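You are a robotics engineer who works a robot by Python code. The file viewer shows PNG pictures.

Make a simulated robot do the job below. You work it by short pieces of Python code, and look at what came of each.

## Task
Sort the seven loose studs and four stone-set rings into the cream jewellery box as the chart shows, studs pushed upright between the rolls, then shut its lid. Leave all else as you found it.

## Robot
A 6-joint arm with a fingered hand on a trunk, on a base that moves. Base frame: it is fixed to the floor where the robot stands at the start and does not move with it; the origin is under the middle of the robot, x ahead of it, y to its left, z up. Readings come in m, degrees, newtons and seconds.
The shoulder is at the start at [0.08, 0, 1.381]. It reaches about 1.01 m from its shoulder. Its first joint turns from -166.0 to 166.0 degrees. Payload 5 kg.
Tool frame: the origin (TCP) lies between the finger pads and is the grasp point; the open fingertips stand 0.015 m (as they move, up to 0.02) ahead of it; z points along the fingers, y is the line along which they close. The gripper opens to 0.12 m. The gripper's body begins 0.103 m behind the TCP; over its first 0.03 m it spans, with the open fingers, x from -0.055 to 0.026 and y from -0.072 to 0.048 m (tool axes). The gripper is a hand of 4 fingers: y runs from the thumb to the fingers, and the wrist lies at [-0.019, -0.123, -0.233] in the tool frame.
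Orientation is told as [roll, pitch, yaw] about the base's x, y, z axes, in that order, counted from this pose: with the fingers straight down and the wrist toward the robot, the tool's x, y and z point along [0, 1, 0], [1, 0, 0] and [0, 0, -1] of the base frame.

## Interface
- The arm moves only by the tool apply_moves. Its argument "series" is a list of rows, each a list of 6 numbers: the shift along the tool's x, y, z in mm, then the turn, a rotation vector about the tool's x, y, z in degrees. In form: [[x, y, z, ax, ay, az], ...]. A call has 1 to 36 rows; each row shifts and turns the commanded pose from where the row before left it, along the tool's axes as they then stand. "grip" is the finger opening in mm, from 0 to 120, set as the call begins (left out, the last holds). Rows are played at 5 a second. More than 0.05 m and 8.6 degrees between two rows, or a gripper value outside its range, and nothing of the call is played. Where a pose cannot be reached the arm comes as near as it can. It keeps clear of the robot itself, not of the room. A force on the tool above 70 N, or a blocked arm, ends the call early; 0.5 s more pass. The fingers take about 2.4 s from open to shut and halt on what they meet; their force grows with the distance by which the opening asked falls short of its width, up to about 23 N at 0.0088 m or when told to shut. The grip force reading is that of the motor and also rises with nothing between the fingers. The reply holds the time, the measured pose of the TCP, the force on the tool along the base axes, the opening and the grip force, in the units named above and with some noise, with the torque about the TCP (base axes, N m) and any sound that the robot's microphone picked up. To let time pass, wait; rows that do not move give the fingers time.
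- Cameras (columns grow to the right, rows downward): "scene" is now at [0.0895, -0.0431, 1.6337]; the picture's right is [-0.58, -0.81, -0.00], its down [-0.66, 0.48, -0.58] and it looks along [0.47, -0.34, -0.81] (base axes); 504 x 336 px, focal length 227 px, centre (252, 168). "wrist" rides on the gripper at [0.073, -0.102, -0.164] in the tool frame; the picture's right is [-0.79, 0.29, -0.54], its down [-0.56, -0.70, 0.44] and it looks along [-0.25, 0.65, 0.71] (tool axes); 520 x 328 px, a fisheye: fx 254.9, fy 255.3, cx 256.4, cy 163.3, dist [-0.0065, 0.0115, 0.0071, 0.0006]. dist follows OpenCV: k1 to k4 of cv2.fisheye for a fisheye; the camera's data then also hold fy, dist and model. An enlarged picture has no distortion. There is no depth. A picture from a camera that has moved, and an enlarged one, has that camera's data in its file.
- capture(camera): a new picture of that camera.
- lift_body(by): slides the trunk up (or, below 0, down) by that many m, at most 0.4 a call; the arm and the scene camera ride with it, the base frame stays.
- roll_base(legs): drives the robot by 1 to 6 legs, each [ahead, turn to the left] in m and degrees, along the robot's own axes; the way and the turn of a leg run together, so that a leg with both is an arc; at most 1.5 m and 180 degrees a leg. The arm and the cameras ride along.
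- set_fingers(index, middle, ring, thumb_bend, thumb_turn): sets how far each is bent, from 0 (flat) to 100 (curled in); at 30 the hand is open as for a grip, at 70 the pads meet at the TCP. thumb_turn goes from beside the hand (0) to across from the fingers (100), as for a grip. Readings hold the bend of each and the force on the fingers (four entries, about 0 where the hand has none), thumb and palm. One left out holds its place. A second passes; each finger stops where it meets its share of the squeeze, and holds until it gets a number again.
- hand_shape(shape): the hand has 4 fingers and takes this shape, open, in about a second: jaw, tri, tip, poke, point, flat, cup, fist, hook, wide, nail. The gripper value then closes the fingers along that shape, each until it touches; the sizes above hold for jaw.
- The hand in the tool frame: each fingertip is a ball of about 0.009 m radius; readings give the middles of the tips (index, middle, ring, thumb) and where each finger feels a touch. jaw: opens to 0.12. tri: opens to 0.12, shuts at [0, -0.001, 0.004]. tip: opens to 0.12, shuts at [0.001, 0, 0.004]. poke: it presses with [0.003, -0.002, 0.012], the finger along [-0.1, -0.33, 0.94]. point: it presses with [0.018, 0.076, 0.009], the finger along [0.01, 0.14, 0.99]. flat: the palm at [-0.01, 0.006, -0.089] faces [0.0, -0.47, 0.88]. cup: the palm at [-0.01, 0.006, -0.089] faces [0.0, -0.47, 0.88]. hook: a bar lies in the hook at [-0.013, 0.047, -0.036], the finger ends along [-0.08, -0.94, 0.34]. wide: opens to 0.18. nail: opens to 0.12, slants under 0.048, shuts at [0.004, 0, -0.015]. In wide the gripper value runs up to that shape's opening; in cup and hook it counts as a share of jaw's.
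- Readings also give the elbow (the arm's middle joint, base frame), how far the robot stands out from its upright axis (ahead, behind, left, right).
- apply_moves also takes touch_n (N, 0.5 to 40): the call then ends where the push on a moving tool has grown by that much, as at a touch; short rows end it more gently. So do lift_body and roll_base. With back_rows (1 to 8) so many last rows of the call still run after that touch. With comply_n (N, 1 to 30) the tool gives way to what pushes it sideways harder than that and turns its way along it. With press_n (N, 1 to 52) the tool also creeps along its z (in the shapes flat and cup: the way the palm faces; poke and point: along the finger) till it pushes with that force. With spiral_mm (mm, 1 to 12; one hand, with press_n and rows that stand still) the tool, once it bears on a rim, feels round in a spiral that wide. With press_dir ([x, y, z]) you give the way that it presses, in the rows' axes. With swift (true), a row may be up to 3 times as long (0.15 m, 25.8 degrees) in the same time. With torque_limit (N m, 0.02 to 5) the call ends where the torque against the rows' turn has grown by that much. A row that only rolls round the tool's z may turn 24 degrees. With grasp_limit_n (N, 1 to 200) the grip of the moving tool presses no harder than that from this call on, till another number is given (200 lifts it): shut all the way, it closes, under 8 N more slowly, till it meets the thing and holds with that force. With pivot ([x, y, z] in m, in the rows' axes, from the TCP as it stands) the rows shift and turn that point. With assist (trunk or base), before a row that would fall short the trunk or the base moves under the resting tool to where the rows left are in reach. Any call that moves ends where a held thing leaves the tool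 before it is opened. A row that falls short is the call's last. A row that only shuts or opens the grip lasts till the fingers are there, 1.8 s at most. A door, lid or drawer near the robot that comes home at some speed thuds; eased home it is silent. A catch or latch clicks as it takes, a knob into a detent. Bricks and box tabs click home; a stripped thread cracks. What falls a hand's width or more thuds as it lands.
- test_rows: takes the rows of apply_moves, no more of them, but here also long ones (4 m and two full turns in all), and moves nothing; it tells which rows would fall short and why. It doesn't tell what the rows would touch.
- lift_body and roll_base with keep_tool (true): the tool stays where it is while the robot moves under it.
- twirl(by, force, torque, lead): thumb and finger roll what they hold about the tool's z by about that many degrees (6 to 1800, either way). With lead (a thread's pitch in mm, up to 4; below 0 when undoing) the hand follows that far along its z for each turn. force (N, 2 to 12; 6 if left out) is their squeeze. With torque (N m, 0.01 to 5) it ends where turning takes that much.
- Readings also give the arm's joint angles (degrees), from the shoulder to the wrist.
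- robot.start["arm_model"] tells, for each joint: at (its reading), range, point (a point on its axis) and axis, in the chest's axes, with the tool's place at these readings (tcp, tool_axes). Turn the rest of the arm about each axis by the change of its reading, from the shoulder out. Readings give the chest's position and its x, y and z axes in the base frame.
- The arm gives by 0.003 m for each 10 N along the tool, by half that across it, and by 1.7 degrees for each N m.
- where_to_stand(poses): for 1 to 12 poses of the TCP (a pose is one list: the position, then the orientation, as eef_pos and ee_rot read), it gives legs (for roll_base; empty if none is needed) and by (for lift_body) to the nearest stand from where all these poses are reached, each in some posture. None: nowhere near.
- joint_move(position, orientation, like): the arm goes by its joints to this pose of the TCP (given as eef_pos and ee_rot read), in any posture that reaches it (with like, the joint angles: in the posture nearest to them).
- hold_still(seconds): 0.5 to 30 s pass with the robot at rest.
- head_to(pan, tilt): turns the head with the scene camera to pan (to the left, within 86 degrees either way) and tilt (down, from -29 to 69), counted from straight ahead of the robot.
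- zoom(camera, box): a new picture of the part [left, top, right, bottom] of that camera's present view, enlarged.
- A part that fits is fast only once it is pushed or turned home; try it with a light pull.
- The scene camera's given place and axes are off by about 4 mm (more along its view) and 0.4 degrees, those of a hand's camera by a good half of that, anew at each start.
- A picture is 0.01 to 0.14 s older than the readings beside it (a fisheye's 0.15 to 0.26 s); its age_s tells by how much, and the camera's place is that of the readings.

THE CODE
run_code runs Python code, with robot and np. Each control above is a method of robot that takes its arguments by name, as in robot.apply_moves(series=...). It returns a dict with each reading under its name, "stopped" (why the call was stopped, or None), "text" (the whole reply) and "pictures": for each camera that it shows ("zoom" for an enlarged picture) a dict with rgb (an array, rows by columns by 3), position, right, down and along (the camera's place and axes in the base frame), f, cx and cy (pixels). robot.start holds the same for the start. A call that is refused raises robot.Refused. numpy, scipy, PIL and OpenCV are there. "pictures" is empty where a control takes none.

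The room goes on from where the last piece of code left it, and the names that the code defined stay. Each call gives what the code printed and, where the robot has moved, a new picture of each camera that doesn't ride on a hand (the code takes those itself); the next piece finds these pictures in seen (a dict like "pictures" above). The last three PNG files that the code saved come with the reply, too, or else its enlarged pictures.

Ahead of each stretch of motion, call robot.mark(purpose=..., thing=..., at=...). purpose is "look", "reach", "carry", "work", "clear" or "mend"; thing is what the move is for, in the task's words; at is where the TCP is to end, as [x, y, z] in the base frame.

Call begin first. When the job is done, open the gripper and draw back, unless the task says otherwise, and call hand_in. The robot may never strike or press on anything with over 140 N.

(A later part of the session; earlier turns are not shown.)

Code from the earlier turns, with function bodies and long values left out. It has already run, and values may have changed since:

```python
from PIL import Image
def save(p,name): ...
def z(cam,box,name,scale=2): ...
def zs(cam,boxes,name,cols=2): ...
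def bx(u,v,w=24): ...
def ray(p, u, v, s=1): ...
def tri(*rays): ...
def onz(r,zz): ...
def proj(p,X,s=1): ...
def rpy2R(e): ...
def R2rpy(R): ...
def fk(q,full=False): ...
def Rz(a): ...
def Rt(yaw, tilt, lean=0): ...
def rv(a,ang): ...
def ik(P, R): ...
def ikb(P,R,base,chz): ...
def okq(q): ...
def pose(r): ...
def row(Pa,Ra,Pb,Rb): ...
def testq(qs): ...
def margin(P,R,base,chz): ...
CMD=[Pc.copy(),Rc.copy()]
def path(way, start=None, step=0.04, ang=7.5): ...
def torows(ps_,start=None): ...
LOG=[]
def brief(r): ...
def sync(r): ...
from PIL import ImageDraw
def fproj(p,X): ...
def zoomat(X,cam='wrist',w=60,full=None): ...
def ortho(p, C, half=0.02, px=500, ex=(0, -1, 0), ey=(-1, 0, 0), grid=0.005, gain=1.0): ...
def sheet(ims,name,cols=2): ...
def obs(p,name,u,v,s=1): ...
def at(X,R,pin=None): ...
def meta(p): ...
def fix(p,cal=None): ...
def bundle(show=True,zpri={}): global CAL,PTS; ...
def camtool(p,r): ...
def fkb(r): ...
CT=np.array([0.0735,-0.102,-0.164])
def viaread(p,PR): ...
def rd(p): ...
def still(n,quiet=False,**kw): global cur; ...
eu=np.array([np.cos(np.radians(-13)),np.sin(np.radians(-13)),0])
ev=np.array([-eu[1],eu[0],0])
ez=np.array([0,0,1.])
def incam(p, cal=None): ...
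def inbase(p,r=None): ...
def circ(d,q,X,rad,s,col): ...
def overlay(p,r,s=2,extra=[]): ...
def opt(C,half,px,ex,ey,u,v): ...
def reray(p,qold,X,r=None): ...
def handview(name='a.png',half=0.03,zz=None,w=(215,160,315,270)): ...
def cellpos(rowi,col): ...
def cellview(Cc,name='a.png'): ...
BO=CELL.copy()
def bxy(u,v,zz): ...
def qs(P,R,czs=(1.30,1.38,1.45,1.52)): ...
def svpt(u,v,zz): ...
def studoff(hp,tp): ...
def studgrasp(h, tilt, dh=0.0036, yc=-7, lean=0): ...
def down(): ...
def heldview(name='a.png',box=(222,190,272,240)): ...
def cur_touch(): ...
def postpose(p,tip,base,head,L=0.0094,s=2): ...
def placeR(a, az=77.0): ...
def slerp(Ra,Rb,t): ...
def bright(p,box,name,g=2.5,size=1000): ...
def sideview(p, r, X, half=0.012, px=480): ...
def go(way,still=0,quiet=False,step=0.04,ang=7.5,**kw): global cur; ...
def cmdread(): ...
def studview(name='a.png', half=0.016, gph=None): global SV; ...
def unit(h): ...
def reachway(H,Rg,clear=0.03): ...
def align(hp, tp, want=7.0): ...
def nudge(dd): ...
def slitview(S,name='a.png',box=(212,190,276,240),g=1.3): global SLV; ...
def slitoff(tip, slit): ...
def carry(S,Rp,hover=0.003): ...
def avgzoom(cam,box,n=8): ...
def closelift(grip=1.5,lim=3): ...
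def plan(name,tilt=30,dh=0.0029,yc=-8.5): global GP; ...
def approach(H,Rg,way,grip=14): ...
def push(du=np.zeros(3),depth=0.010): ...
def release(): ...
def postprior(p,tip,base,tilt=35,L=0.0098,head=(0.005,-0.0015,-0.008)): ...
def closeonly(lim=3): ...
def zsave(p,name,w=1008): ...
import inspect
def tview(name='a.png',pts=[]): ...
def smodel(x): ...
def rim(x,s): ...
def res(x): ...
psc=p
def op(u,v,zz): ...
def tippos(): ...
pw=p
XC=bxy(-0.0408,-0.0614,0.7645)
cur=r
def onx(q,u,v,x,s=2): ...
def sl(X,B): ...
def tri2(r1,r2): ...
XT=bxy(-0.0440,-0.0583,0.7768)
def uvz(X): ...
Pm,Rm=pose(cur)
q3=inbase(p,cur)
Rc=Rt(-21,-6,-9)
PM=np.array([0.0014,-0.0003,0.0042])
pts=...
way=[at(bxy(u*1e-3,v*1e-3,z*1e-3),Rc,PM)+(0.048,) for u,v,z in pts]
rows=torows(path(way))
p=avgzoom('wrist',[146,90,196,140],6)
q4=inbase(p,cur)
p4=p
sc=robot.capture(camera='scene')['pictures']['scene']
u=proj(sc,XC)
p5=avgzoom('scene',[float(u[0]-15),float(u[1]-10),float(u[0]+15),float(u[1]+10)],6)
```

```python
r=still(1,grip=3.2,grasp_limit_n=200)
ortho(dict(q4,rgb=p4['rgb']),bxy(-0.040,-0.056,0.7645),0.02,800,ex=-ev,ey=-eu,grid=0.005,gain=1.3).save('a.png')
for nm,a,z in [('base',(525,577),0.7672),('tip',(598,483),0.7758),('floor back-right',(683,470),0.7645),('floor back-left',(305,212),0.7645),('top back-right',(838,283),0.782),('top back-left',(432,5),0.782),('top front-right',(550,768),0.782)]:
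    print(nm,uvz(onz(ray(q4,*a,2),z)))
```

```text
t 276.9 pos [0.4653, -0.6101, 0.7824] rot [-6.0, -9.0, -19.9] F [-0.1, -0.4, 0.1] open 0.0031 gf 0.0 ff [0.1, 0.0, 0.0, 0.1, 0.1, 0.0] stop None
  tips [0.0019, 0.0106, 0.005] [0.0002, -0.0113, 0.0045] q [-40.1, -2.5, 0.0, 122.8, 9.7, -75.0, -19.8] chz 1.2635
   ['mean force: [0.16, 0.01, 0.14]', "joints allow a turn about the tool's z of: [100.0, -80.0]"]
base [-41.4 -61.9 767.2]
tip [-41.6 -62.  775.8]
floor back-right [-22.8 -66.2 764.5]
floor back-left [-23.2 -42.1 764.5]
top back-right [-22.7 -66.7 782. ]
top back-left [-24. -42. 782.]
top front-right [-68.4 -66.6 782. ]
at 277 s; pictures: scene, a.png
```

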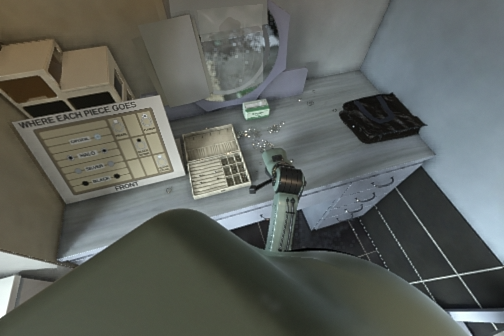

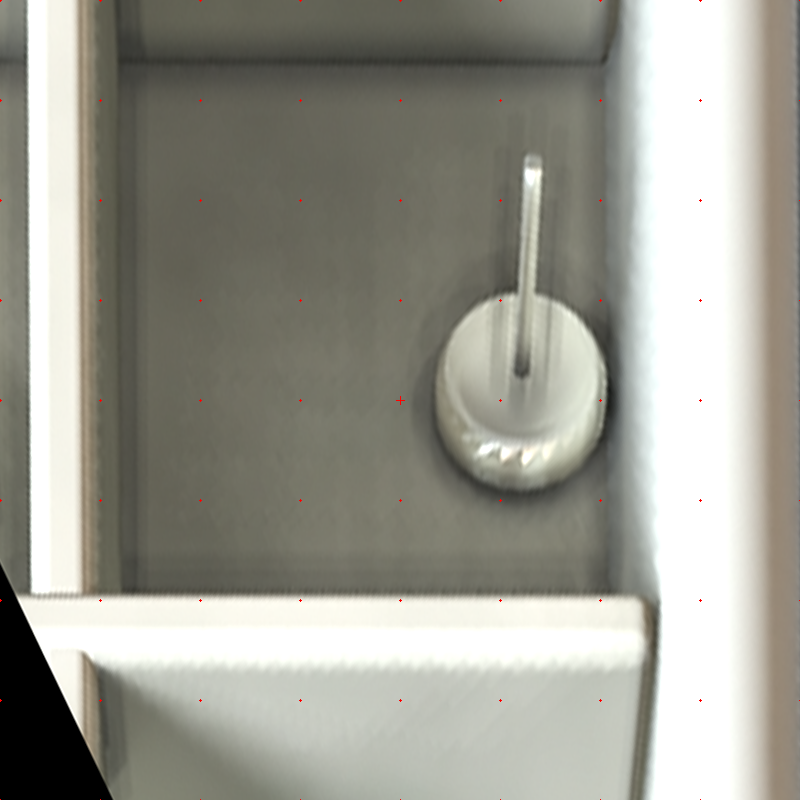

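```python
Rc=Rt(-25,-8,-8);PM=np.array([0.0012,-0.0003,0.0042])
def cp(u,v,z,st=0.048): return at(bxy(u*1e-3,v*1e-3,z*1e-3),Rc,PM)+(st,)
def tipsuvz():
    Pm,Rm=pose(cur);print('  balls',[uvz(Pm+Rm@np.array(cur['fingertips'][k])).tolist() for k in (0,3)],'touch',[uvz(Pm+Rm@np.array(t)).tolist() for t in cur_touch()],'cmd',uvz(CMD[0]+CMD[1]@PM))
robot.mark(purpose='mend',thing='crystal stud (fetch it out of the ring cell)',at=list(cp(-43,-59,777)[0]))
r=go([cp(-85,-140,800),cp(-50,-70,803),cp(-43.3,-56.5,794),cp(-43.3,-56.5,781.5,0.007)],grip=0,grasp_limit_n=2,quiet=True);tipsuvz()
r=go([cp(-43.3,-62,781.5,0.001)],touch_n=1.5);tipsuvz()
```

```text
balls [[-35.0, -55.1, 781.5], [-50.8, -55.3, 781.6]] touch [] cmd [-42.3 -56.3 781.7]
t 280.7 pos [0.5409, -0.529, 0.7857] rot [-8.1, -7.7, -24.1] F [0.8, -0.5, 0.8] open 0.0 gf 2.2 ff [0.1, 0.0, 0.0, 0.0, 0.0, 0.0] stop stopped in row 6: the force on the tool changed by as much as was asked; the commanded pose now lies on the row's line, as far along as the tool got
  tips [0.0035, 0.005, 0.0052] [-0.0001, -0.0103, 0.0035] q [-61.4, 1.8, 0.0, 119.3, -10.8, -76.8, 1.8] chz 1.2635
   ["joints allow a turn about the tool's z of: [90.0, -90.0]", "stopped in row 6: the force on the tool changed by as much as was asked; the commanded pose now lies on the row's line, as far along as the tool got"]
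  balls [[-36.5, -60.9, 780.8], [-52.3, -61.2, 780.9]] touch [] cmd [-42.3 -62.  781.4]
at 281 s; pictures: scene
```

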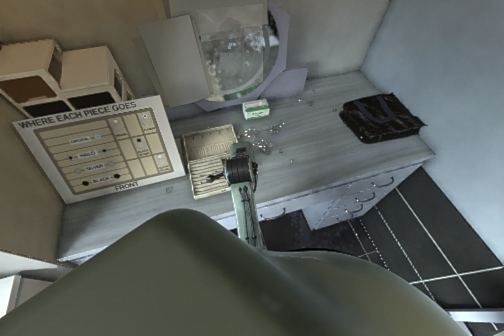

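```python
def cellview(name='a.png'):
    global q3
    p=avgzoom('wrist',[195,165,305,275],2);q3=inbase(p,cur)
    sheet([overlay(dict(p,rgb=np.clip(p['rgb']*1.2,0,255).astype('u1')),cur,1,extra=cur_touch()).resize((750,750),Image.BICUBIC),ortho(dict(q3,rgb=p['rgb']),bxy(-0.046,-0.046,0.782),0.0375,750,ex=-ev,ey=-eu,grid=0.005,gain=1.2)],name);print(uvz(q3['position']))
cellview()
print(cur['text'][:500])
```

```text
noise 2.636581869620698
[-143.4   55.2  922.5]
clock: 280.7
eef_pos: [0.5409, -0.529, 0.7857]
ee_rot: [-8.1, -7.7, -24.1]
ft_force: [0.8, -0.5, 0.8]
wrist_torque: [0.01, -0.03, -0.06]
opening: 0.0
finger_force: 2.2
shape: tip
bend: [68.0, 93.0, 95.0, 70.0, 100.0]
finger forces: [0.1, 0.0, 0.0, 0.0, 0.0, 0.0]
fingertips: [[0.0035, 0.005, 0.0052], [-0.0104, -0.0042, -0.0561], [-0.032, -0.0072, -0.0661], [-0.0001, -0.0103, 0.0035]]
joint angles: [-61.4, 1.8, 0.0, 119.3, -10.8, -76.8, 1.8]
elbow: [0.1094, -0.3581, 0.8565]
joints allow a turn abo
at 283 s; pictures: a.png
```

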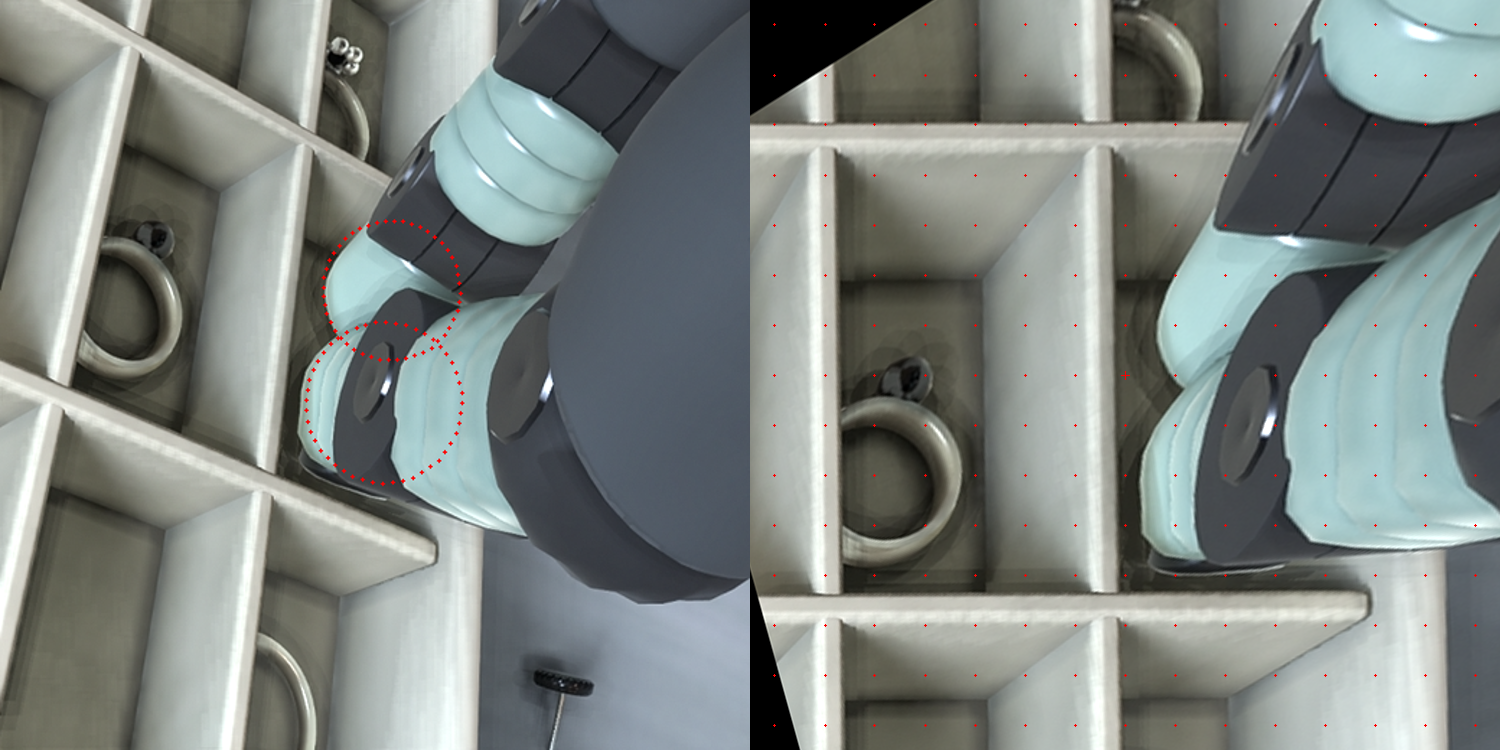

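```python
Rc=Rt(-25,-8,-13);PM=np.array([0.0014,-0.0020,0.0043])
Pm,Rm=pose(cur);b0=uvz(Pm+Rm@PM);c0=uvz(CMD[0]+CMD[1]@PM);print(b0,c0)
V0=c0[1]+0.3
r=go([cp(-42.0,V0,781.5),cp(-42.0,V0,776.0,0.0015)],touch_n=3);tipsuvz();cellview()
```

```text
[-43.9 -61.5 781. ] [-43.9 -61.5 781. ]
t 286.6 pos [0.5427, -0.5292, 0.7825] rot [-8.3, -13.3, -22.9] F [-0.3, 0.0, 1.1] open 0.0 gf 1.7 ff [0.0, 0.0, 0.0, 0.1, 0.0, 0.1] stop stopped in row 5: the force on the tool changed by as much as was asked; the commanded pose now lies on the row's line, as far along as the tool got
  tips [0.0035, 0.005, 0.0052] [-0.0001, -0.0103, 0.0035] q [-61.5, -1.7, 0.0, 120.0, -11.0, -68.6, 2.1] chz 1.2635
   ["joints allow a turn about the tool's z of: [90.0, -100.0]", "stopped in row 5: the force on the tool changed by as much as was asked; the commanded pose now lies on the row's line, as far along as the tool got"]
  balls [[-34.3, -60.7, 778.2], [-50.0, -61.3, 776.8]] touch [] cmd [-41.6 -61.4 777.7]
noise 2.813643742583766
[-156.4   55.9  906.4]
at 287 s; pictures: scene, a.png
```

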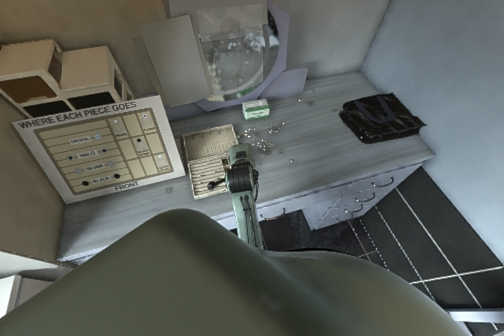

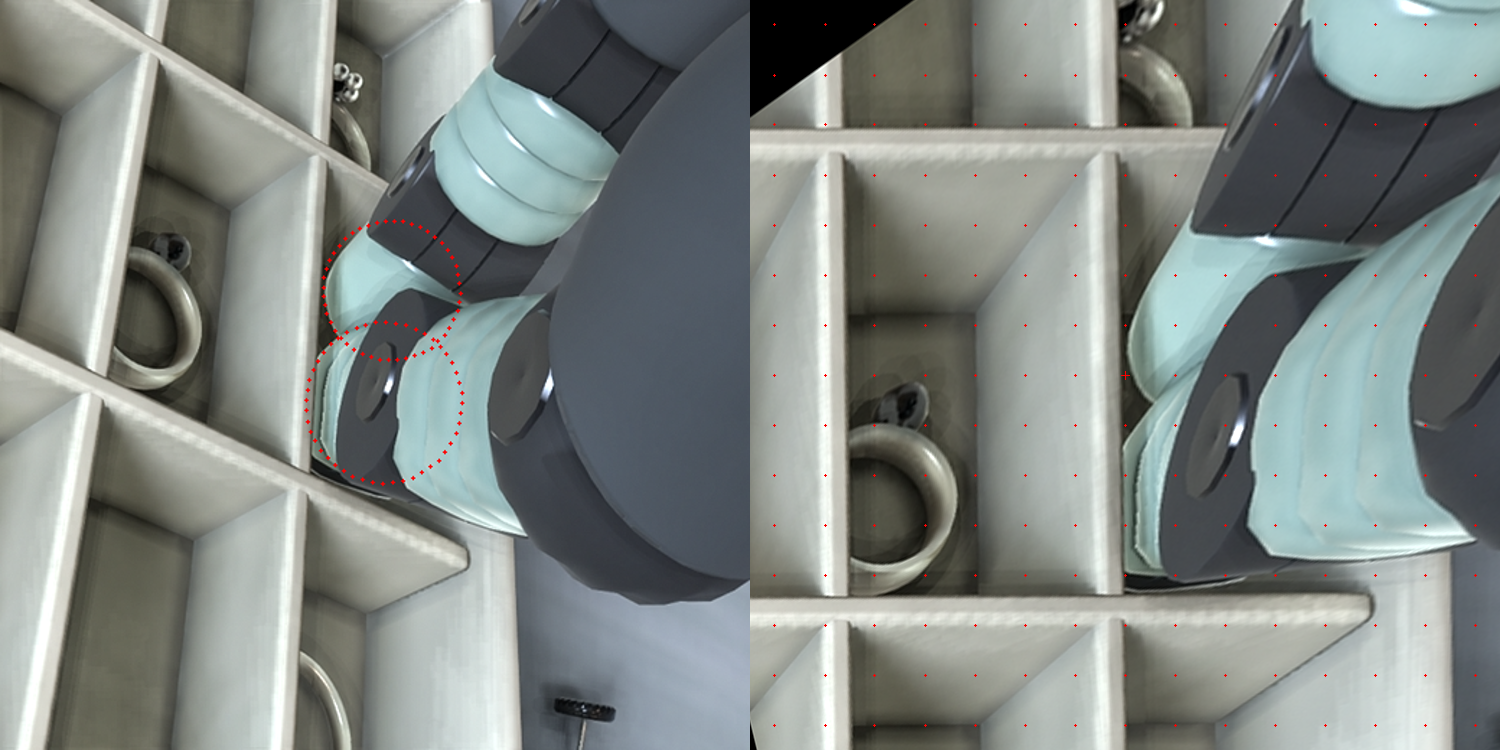

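```python
r=go([cp(-41.8,-61.4,776.9),cp(-41.8,-61.4,776.2)],still=2);tipsuvz()
```

```text
t 289.9 pos [0.5426, -0.5291, 0.7822] rot [-8.1, -12.6, -23.4] F [-0.3, -0.3, 2.4] open 0.0 gf 1.8 ff [0.1, 0.0, 0.0, 0.1, 0.0, 0.1] stop None
  tips [0.0035, 0.005, 0.0052] [-0.0001, -0.0103, 0.0035] q [-61.7, -1.4, 0.0, 119.9, -11.4, -69.4, 2.6] chz 1.2635
   ['mean force: [0.23, -0.41, 2.18]', "joints allow a turn about the tool's z of: [90.0, -100.0]"]
  balls [[-34.5, -60.7, 777.8], [-50.2, -61.1, 776.6]] touch [] cmd [-41.8 -61.4 776.7]
at 290 s; pictures: scene
```

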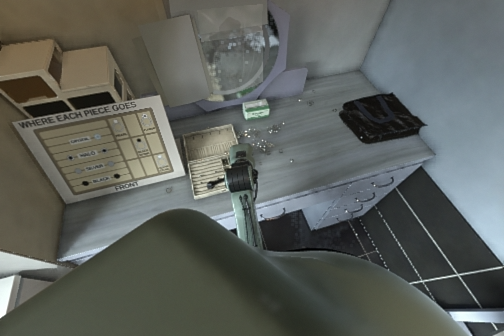

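```python
print(cur['text'])
sc=robot.capture(camera='scene')['pictures']['scene'];u=proj(sc,XC)
p5=avgzoom('scene',[float(u[0]-45),float(u[1]-20),float(u[0]+45),float(u[1]+40)],2)
Image.fromarray(np.clip(p5['rgb']*1.3,0,255).astype('u1')).resize((1008,672),Image.BICUBIC).save('b.png')
pf=robot.capture(camera='wrist')['pictures']['wrist'];Image.fromarray(pf['rgb']).resize((1040,656),Image.BICUBIC).save('a.png')
```

```text
clock: 289.9
eef_pos: [0.5426, -0.5291, 0.7822]
ee_rot: [-8.1, -12.6, -23.4]
ft_force: [-0.3, -0.3, 2.4]
mean force: [0.23, -0.41, 2.18]
wrist_torque: [0.02, 0.01, 0.02]
opening: 0.0
finger_force: 1.8
shape: tip
bend: [68.0, 93.0, 95.0, 70.0, 100.0]
finger forces: [0.1, 0.0, 0.0, 0.1, 0.0, 0.1]
fingertips: [[0.0035, 0.005, 0.0052], [-0.0104, -0.0042, -0.0561], [-0.032, -0.0072, -0.0661], [-0.0001, -0.0103, 0.0035]]
joint angles: [-61.7, -1.4, 0.0, 119.9, -11.4, -69.4, 2.6]
elbow: [0.0904, -0.3495, 0.8564]
joints allow a turn about the tool's z of: [90.0, -100.0]
trunk travel left (down, up): [-0.543, 0.297]
robot x, y, heading: [0.0499, -0.2621, -79.9]
stands out: [0.405, 0.296, 0.483, 0.338]
chest position: [0.0474, -0.2614, 1.2635]
chest axes: [[0.1785, -0.9839, 0.0001], [0.9839, 0.1785, 0.0001], [-0.0001, 0.0001, 1.0]]
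head pan, tilt: [50.0, 58.0]
noise 1.1769448174426151
at 293 s; pictures: b.png, a.png
```

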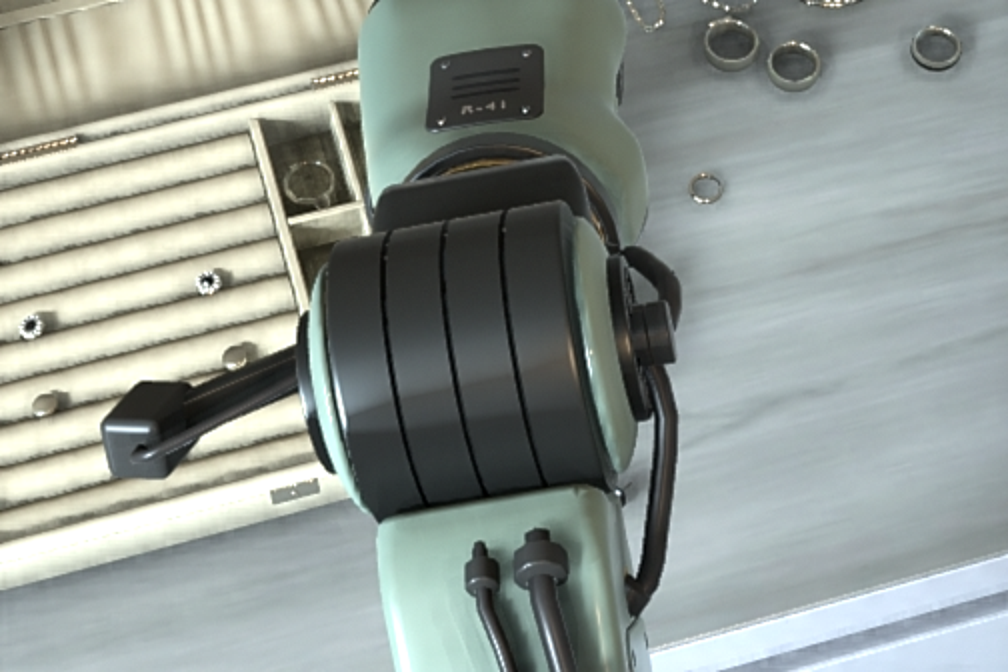

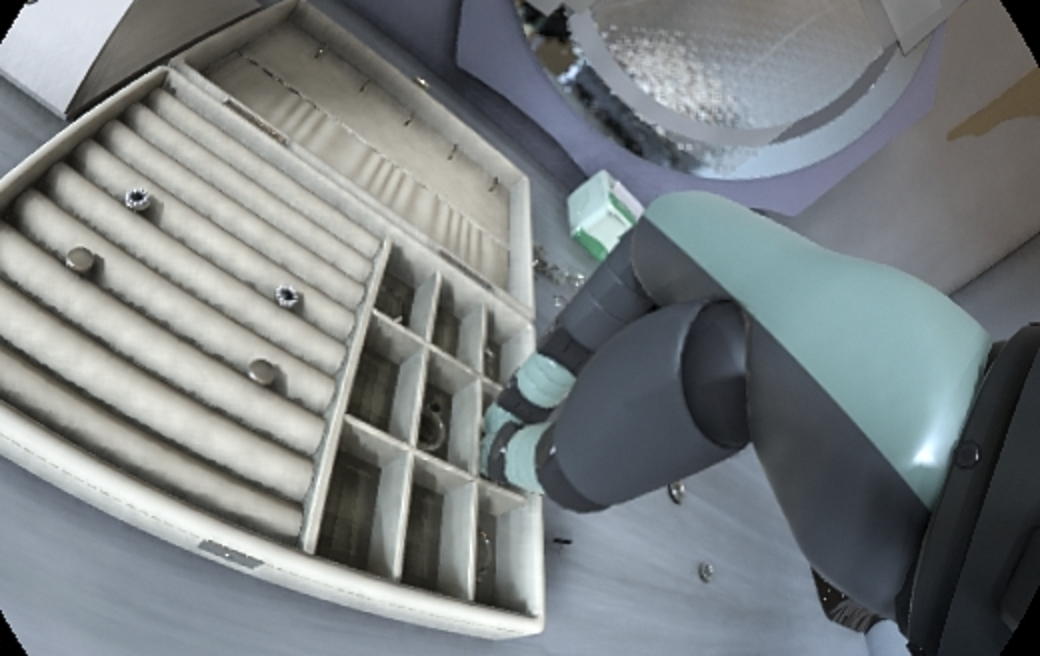

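```python
r=go([cp(-41.8,-61.4,777.2),cp(-41.8,-61.4,777.2),cp(-42.5,-60.0,780.0),cp(-44.0,-56.4,781.0)],grip=0,grasp_limit_n=9);tipsuvz()
held=len(cur_touch())>=1
r=go([cp(-44,-56.4,793),cp(-44,-57,804)]+([cp(-50,-90,804),cp(-72,-127,797),cp(-95,-160,785),cp(-95,-160,776.5)] if held else []),**({} if held else dict(grasp_limit_n=3)));tipsuvz()
p=robot.zoom(camera='wrist',box=[185,165,295,275])['pictures']['zoom'];overlay(p,cur,2,extra=cur_touch()).save('a.png');p6=p
```

```text
t 296.3 pos [0.5408, -0.5227, 0.7854] rot [-8.3, -12.7, -23.3] F [0.2, 0.2, 0.1] open 0.0 gf 5.0 ff [0.0, 0.1, 0.0, 0.0, 0.0, 0.1] stop None
  tips [0.0035, 0.004, 0.0054] [-0.0012, -0.0078, 0.004] q [-62.4, -1.7, 0.0, 120.5, -11.9, -69.9, 3.1] chz 1.2635
   ["joints allow a turn about the tool's z of: [90.0, -100.0]"]
  balls [[-38.6, -54.7, 780.6], [-51.1, -56.9, 780.0]] touch [] cmd [-44.4 -56.  780.8]
t 297.3 pos [0.5395, -0.5249, 0.8081] rot [-8.2, -12.8, -22.9] F [0.7, 0.2, 0.6] open 0.0 gf 3.4 ff [0.1, 0.0, 0.0, 0.1, 0.1, 0.0] stop None
  tips [0.0027, 0.0052, 0.0048] [-0.0009, -0.0067, 0.0044] q [-61.9, -0.3, 0.0, 123.4, -10.8, -73.8, 1.4] chz 1.2635
   ["joints allow a turn about the tool's z of: [90.0, -90.0]"]
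  balls [[-38.5, -58.0, 804.2], [-50.7, -59.4, 802.5]] touch [] cmd [-44.7 -57.4 803.7]
at 298 s; pictures: scene, a.png
```

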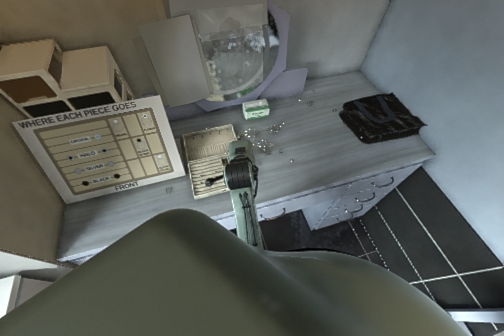

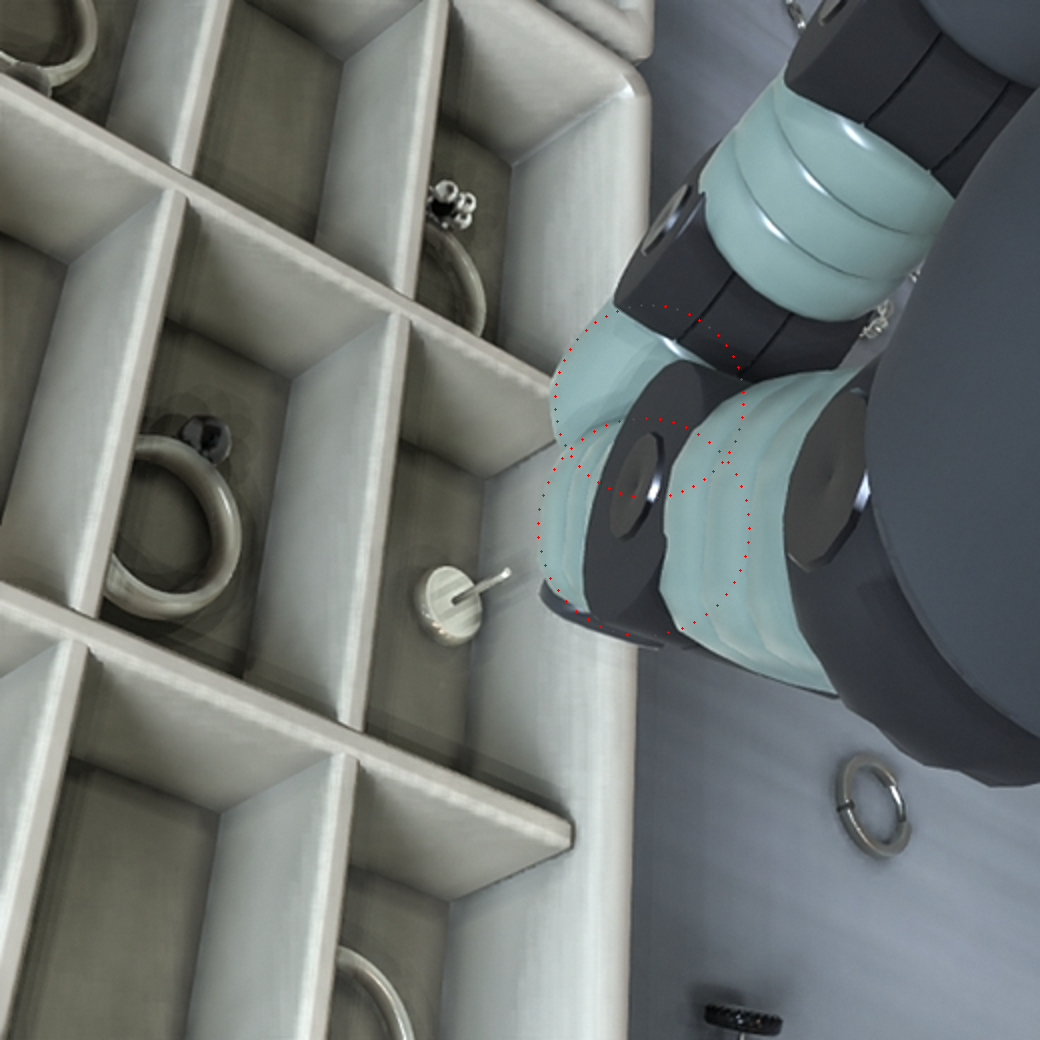

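```python
q6_=inbase(p6,cur)
for nm,a,z in [('base',(455,600),0.7672),('tip',(507,572),0.7758),('floor back-right',(485,480),0.7645),('floor wall',(470,700),0.7645),('top back-left',(407,318),0.782),('top front-right',(571,823),0.782)]:
    print(nm,uvz(onz(ray(q6_,*a,2),z)))
for r in LOG:
    if r['stopped'] and r['opening']<0.0005: print(r['clock'],r['shape'],r['ft_force'],r['finger forces'],r.get('touch'))
PB=np.array([0.018,0.0747,0.0001])
for yaw in (-70,-85,-103):
    for lean in (-5,-15):
        R=Rt(yaw,0,lean);print(yaw,lean,qs(at(bxy(-0.0418,-0.058,0.776),R,PB)[0],R,(1.263,1.30)),np.round(R@[0.01,0.14,0.99],2))
```

```text
base [-41.8 -65.1 767.2]
tip [-42.1 -64.9 775.8]
floor back-right [-23.9 -69.5 764.5]
floor wall [-50.  -70.3 764.5]
top back-left [-24.3 -44.3 782. ]
top front-right [-68.7 -70.1 782. ]
102.6 nail [-0.3, -0.4, 0.7] [0.1, 0.1, 0.0, 0.1, 0.1, 0.1] None
124.5 nail [-0.1, 0.5, 0.3] [2.6, 0.0, 0.0, 0.0, 2.8, 0.1] [[0.0053, 0.0017, -0.0119], None, None, [0.0042, -0.0057, -0.0068]]
171.2 nail [0.1, 0.8, 0.5] [0.0, 0.0, 0.1, 0.1, 0.1, 0.0] None
257.1 nail [0.4, 0.3, -0.3] [0.0, 0.0, 0.0, 0.0, 0.1, 0.0] None
280.7 tip [0.8, -0.5, 0.8] [0.1, 0.0, 0.0, 0.0, 0.0, 0.0] None
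286.6 tip [-0.3, 0.0, 1.1] [0.0, 0.0, 0.0, 0.1, 0.0, 0.1] None
-70 -5 [[-81, 2, 117, -40, -100, 57], [-81, 1, 112, -39, -95, 61]] [ 0.09 -0.21 -0.97]
-70 -15 [[-86, -1, 113, -50, -94, 64], [-86, -2, 108, -50, -89, 69]] [ 0.14 -0.36 -0.92]
-85 -5 [[-84, 10, 108, -45, -109, 70], [-84, 8, 104, -44, -105, 74]] [ 0.03 -0.22 -0.97]
-85 -15 [[-88, 8, 103, -55, -105, 75], [-88, 7, 98, -53, -102, 80]] [ 0.04 -0.39 -0.92]
-103 -5 [[-84, 19, 95, -47, -119, 86], [-84, 17, 90, -45, -115, 90]] [-0.04 -0.22 -0.97]
-103 -15 [[-87, 19, 88, -55, -116, 89], [-87, 18, 82, -53, -113, 94]] [-0.08 -0.38 -0.92]
at 298 s; pictures: none, as the robot has not moved
```

```python
robot.mark(purpose='mend',thing='crystal stud (fetch it out of the ring cell)',at=list(at(bxy(-0.0427,-0.059,0.777),Rt(-95,0,-11),PB)[0]))
r=robot.hand_shape(shape='point');cur=r;LOG.append(r);print(r['fingertips'],r['bend'])
r=robot.lift_body(by=0.04);cur=r;LOG.append(r);sync(r)
PB=np.array(cur['fingertips'][0]);Rc=Rt(-95,0,-11);PM=PB.copy()
way=[cp(-42.7,-58,815),cp(-42.7,-58,795,0.01)]
t=robot.test_rows(series=torows(path(way+[cp(-42.7,-59,775)])))['text'];print(t)
if t.startswith('every'):
    r=go(way,still=1);tipsuvz()
    p=avgzoom('wrist',[215,105,325,215],2);q3=inbase(p,cur)
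    sheet([overlay(dict(p,rgb=np.clip(p['rgb']*1.2,0,255).astype('u1')),cur,1,extra=cur_touch()).resize((750,750),Image.BICUBIC),ortho(dict(q3,rgb=p['rgb']),bxy(-0.046,-0.046,0.782),0.0375,750,ex=-ev,ey=-eu,grid=0.005,gain=1.2)],'a.png');print(uvz(q3['position']))
```

```text
[[0.0173, 0.0738, 0.0004], [-0.0133, -0.0099, -0.0601], [-0.0331, -0.0127, -0.0699], [0.0236, 0.0384, -0.032]] [28.0, 96.0, 98.0, 100.0, 57.0]
every row is in reach
fingertips at the last pose, as now bent (base frame): [[0.544, -0.524, 0.775], [0.522, -0.427, 0.826], [0.503, -0.422, 0.831], [0.553, -0.481, 0.798]]
t 303.0 pos [0.5339, -0.449, 0.7797] rot [0.1, -10.9, -95.1] F [0.6, -0.3, 0.1] open 0.0 gf 0.1 ff [0.1, 0.0, 0.0, 0.0, 0.0, 0.0] stop None
  tips [0.0167, 0.0747, -0.0003] [0.0215, 0.0364, -0.0303] q [-86.6, 14.0, 0.0, 94.2, -51.1, -110.8, 83.9] chz 1.3024
   ["joints allow a turn about the tool's z of: [10.0, -170.0]"]
  balls [[-40.9, -56.5, 794.1], [-42.1, -12.9, 816.4]] touch [] cmd [-42.  -57.4 794.7]
noise 1.2039280139906319
[-12.8 153.9 921.4]
at 303 s; pictures: scene, a.png
```

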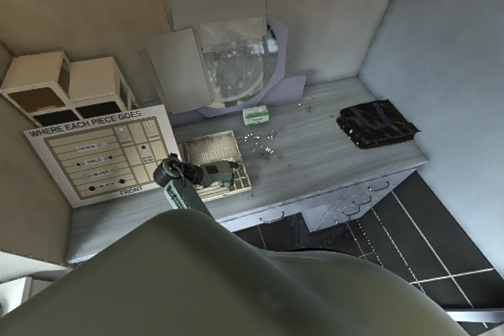

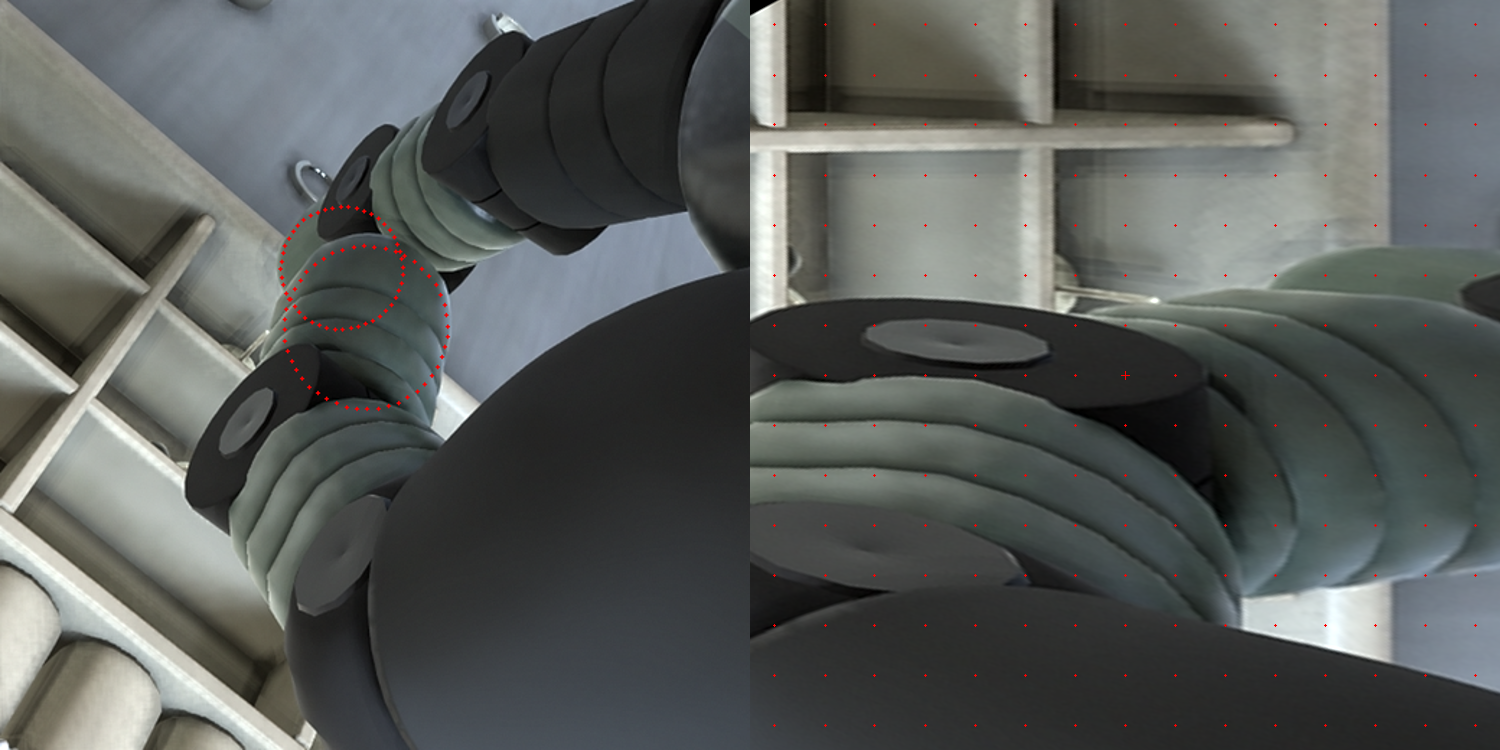

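```python
pa=avgzoom('wrist',[110,60,330,280],3);qa=inbase(pa,cur)
im1=ortho(dict(qa,rgb=pa['rgb']),bxy(-0.02,-0.04,0.782),0.1,700,ex=-ev,ey=-eu,grid=0.01,gain=1.2)
sc=robot.capture(camera='scene')['pictures']['scene'];u=proj(sc,bxy(-0.02,-0.04,0.782))
p5=avgzoom('scene',[float(u[0]-45),float(u[1]-30),float(u[0]+45),float(u[1]+30)],4)
im2=ortho(p5,bxy(-0.02,-0.04,0.782),0.1,700,ex=-ev,ey=-eu,grid=0.01,gain=1.2)
im3=ortho(psc,bxy(-0.02,-0.04,0.782),0.1,700,ex=-ev,ey=-eu,grid=0.01,gain=1.2)
im4=ortho(inbase(pw,LOG[[i for i,r in enumerate(LOG) if abs(r['clock']-257.1)<0.05][0]]),bxy(-0.02,-0.04,0.782),0.1,700,ex=-ev,ey=-eu,grid=0.01,gain=1.0)
sheet([im1,im2,im4,im3],'a.png');print(qa['position'],pa['position'],qa['along'],pa['along'],cur['robot x, y, heading'])
```

```text
noise 2.375357578927117
noise 1.1268940915250418
[ 0.6187 -0.3248  0.9214] [ 0.6206 -0.3266  0.9229] [-0.3118 -0.7509 -0.5821] [-0.3196 -0.752  -0.5765] [0.0499, -0.2621, -79.9]
at 303 s; pictures: a.png
```

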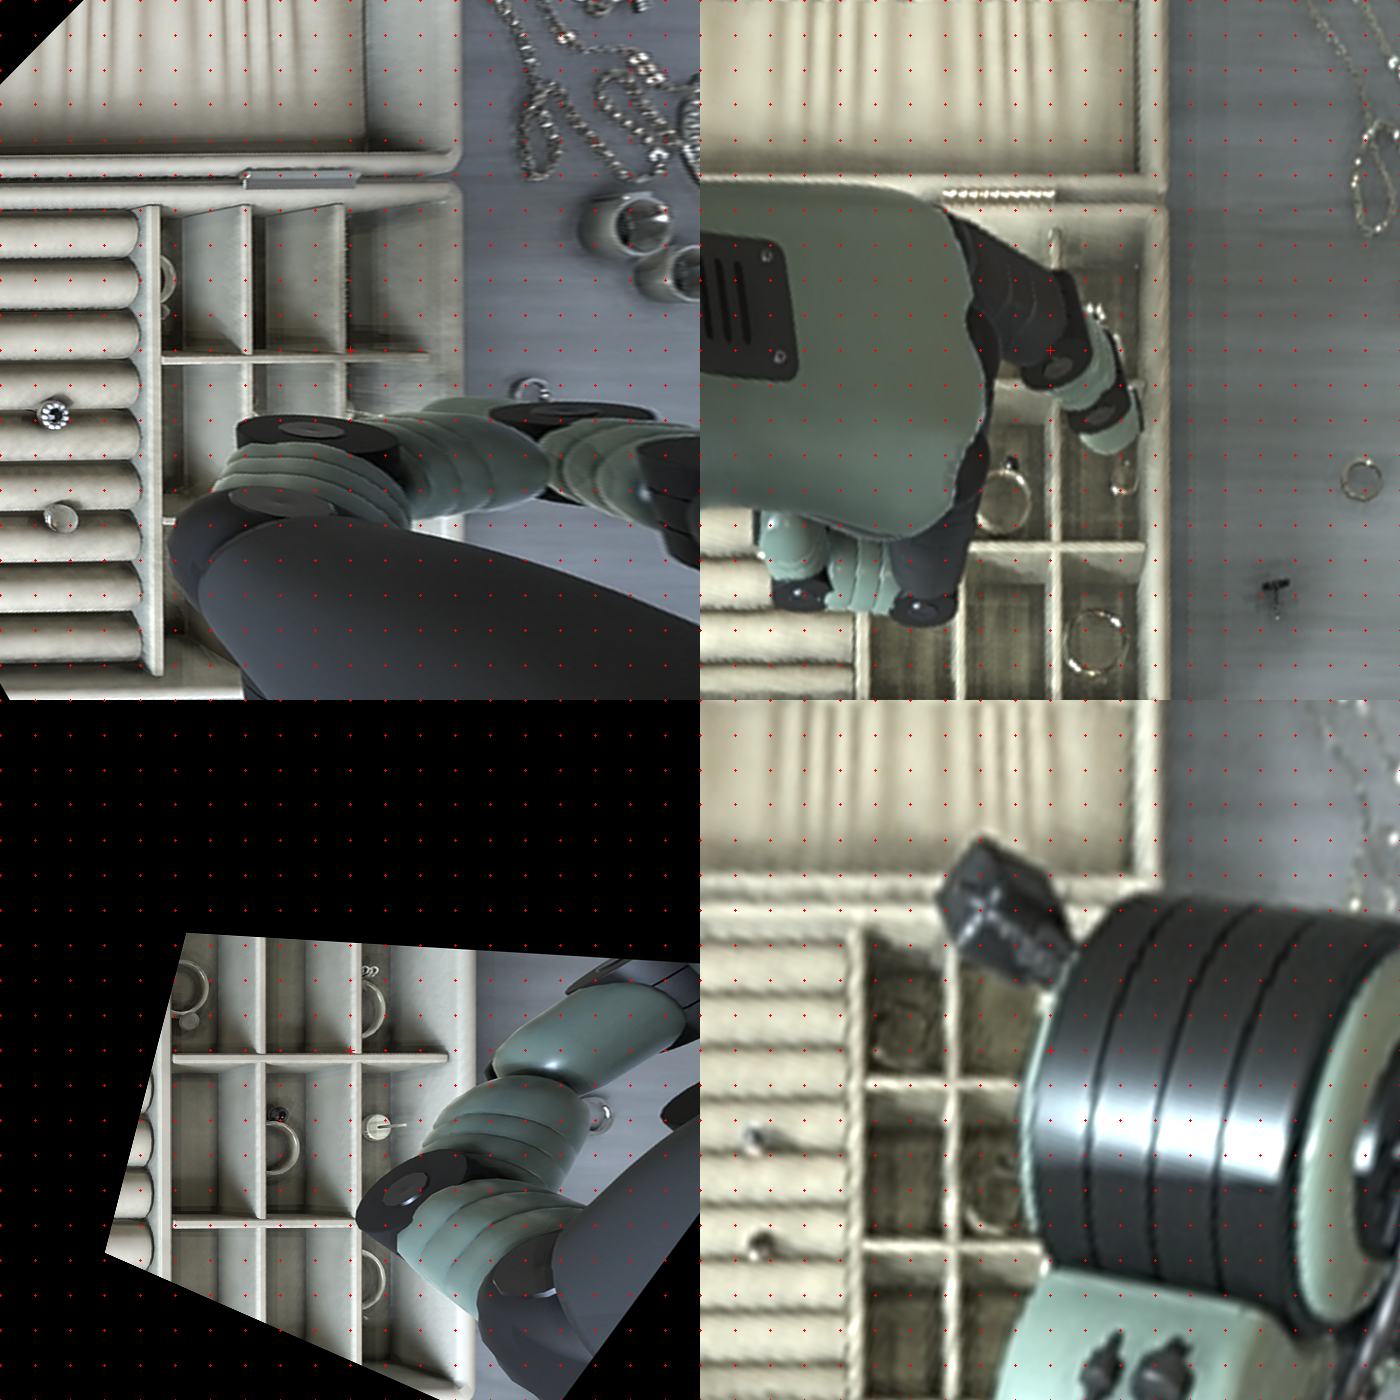

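```python
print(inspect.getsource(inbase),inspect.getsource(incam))
Pm,Rm=pose(cur);print(Rm.T@(pa['position']-Pm), CT)
u=proj(sc,bxy(-0.042,-0.060,0.782))
p5=avgzoom('scene',[float(u[0]-9),float(u[1]-7),float(u[0]+9),float(u[1]+5)],8);print(p5['f'],uvz(p5['position']))
im=Image.fromarray(np.clip(p5['rgb']*1.4,0,255).astype('u1')).resize((1008,672),Image.BICUBIC);d=ImageDraw.Draw(im)
circ(d,p5,Pm+Rm@np.array(cur['fingertips'][0]),0.009,2,(255,0,0))
for k in (0.0027,0.0113):
    a=proj(p5,bxy(-0.0419,-0.0650,0.7645+k),2);d.ellipse([a[0]-2,a[1]-2,a[0]+2,a[1]+2],fill=(0,255,0))
for X in (bxy(-0.0687,-0.0701,0.782),bxy(-0.0243,-0.0443,0.782),bxy(-0.0687,-0.0445,0.782)):
    a=proj(p5,X,2);d.ellipse([a[0]-2,a[1]-2,a[0]+2,a[1]+2],fill=(0,255,255))
im.save('a.png')
```

```text
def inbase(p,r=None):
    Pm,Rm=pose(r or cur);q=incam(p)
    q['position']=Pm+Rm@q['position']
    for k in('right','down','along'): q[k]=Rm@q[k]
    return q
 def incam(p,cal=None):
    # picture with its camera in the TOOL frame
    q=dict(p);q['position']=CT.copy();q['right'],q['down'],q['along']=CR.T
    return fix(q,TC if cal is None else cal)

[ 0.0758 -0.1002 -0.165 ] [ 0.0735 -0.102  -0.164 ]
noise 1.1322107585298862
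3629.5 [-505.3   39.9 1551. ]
at 303 s; pictures: a.png
```

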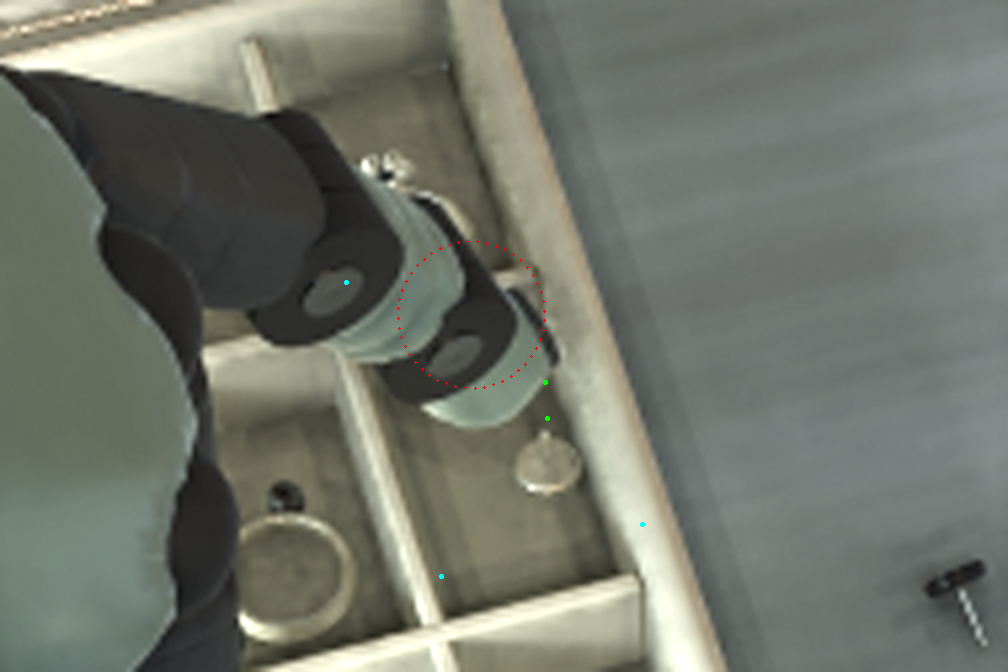

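```python
c0=uvz(CMD[0]+CMD[1]@PM);U0,V0=c0[0]-0.7,c0[1]-2.6;print(c0)
def sview(name='a.png'):
    u=proj(sc,bxy(-0.042,-0.060,0.782))
    p5=avgzoom('scene',[float(u[0]-9),float(u[1]-7),float(u[0]+9),float(u[1]+5)],4)
    Image.fromarray(np.clip(p5['rgb']*1.4,0,255).astype('u1')).resize((1008,672),Image.BICUBIC).save(name);return p5
r=go([cp(U0,V0,789,0.006)],quiet=True)
r=go([cp(U0,V0,777,0.0015)],touch_n=1.5);tipsuvz();sview()
```

```text
[-42.  -57.4 794.7]
t 306.2 pos [0.5324, -0.4509, 0.7635] rot [0.1, -11.0, -95.1] F [0.3, -0.2, 0.8] open 0.0 gf 0.0 ff [2.4, 0.1, 0.0, 0.0, 0.0, 0.0] stop stopped in row 9: the force on the tool changed by as much as was asked; the commanded pose now lies on the row's line, as far along as the tool got
  tips [0.0179, 0.0756, -0.0009] [0.0215, 0.0364, -0.0303] q [-86.5, 13.2, 0.0, 92.5, -50.4, -109.0, 85.9] chz 1.3024
   ['touch: [[0.0187, 0.0824, 0.005], -, -, -]', "joints allow a turn about the tool's z of: [10.0, -180.0]", "stopped in row 9: the force on the tool changed by as much as was asked; the commanded pose now lies on the row's line, as far along as the tool got"]
  balls [[-40.6, -59.2, 778.8], [-43.1, -15.1, 800.2]] touch [[-38.7, -66.8, 774.3]] cmd [-41.9 -58.6 778.1]
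noise 5.417338478361523
at 307 s; pictures: scene, a.png
```

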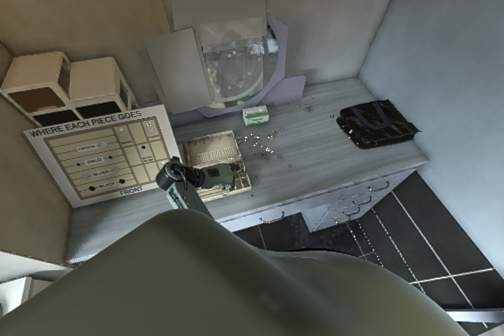

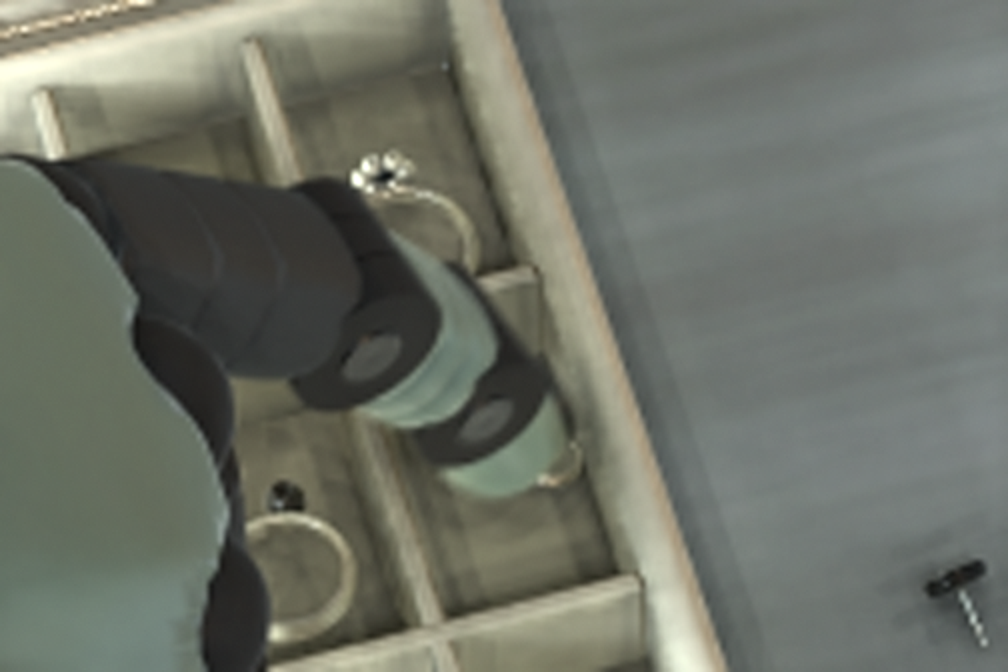

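```python
c0=uvz(CMD[0]+CMD[1]@PM)
r=go([cp(c0[0],c0[1]+0.3,c0[2]-3.2,0.001)],touch_n=6,still=2);tipsuvz();sview()
```

```text
t 308.0 pos [0.532, -0.4503, 0.7639] rot [0.3, -11.4, -95.2] F [-0.6, -0.2, 4.0] open 0.0 gf 0.0 ff [6.1, 0.0, 0.0, 0.0, 0.0, 0.1] stop None
  tips [0.0176, 0.0774, -0.0015] [0.0215, 0.0364, -0.0303] q [-86.7, 13.1, 0.0, 92.1, -50.7, -108.8, 86.4] chz 1.3025
   ['mean force: [-0.3, 1.05, 2.79]', 'touch: [[0.0189, 0.0848, 0.005], -, -, -]', "joints allow a turn about the tool's z of: [10.0, -180.0]"]
  balls [[-41.3, -60.3, 780.8], [-43.9, -14.3, 800.9]] touch [[-38.9, -68.6, 775.9]] cmd [-42.2 -58.2 776.6]
noise 3.9096732913625147
at 308 s; pictures: scene, a.png
```

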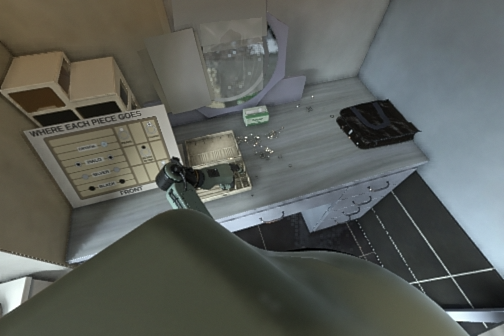

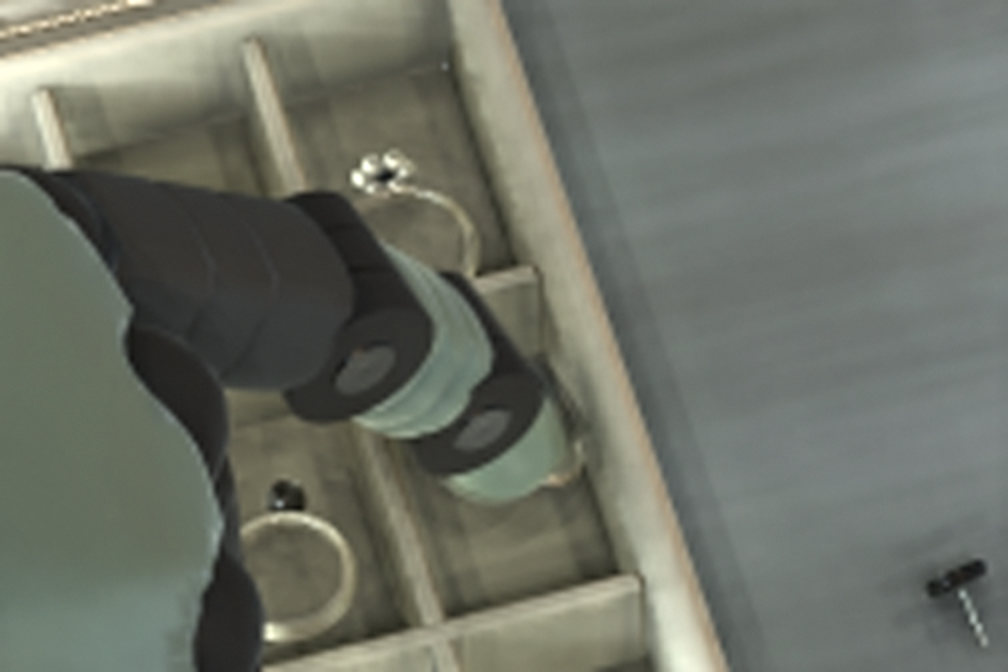

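```python
c0=uvz(CMD[0]+CMD[1]@PM);print(c0)
r=go([cp(c0[0]+0.4,c0[1]+1.2,c0[2]-3.5,0.0012)],touch_n=8,still=5);tipsuvz();sview()
```

```text
[-42.2 -58.2 776.6]
t 310.4 pos [0.5324, -0.4493, 0.7624] rot [0.7, -12.1, -95.3] F [-0.9, -0.8, 6.8] open 0.0 gf 0.1 ff [14.6, 0.0, 0.0, 0.0, 0.0, 0.0] stop None
  tips [0.0169, 0.0759, -0.0001] [0.0215, 0.0364, -0.0303] q [-87.0, 13.3, 0.0, 91.4, -51.2, -108.5, 87.1] chz 1.3013
   ['mean force: [-0.97, 0.85, 7.11]', 'touch: [[0.0182, 0.0833, 0.0043], -, -, -]', "joints allow a turn about the tool's z of: [10.0, -180.0]"]
  balls [[-42.2, -58.0, 778.6], [-44.0, -12.9, 799.9]] touch [[-39.7, -65.9, 775.9]] cmd [-42.1 -56.9 775.3]
noise 1.708141247798223
at 311 s; pictures: scene, a.png
```

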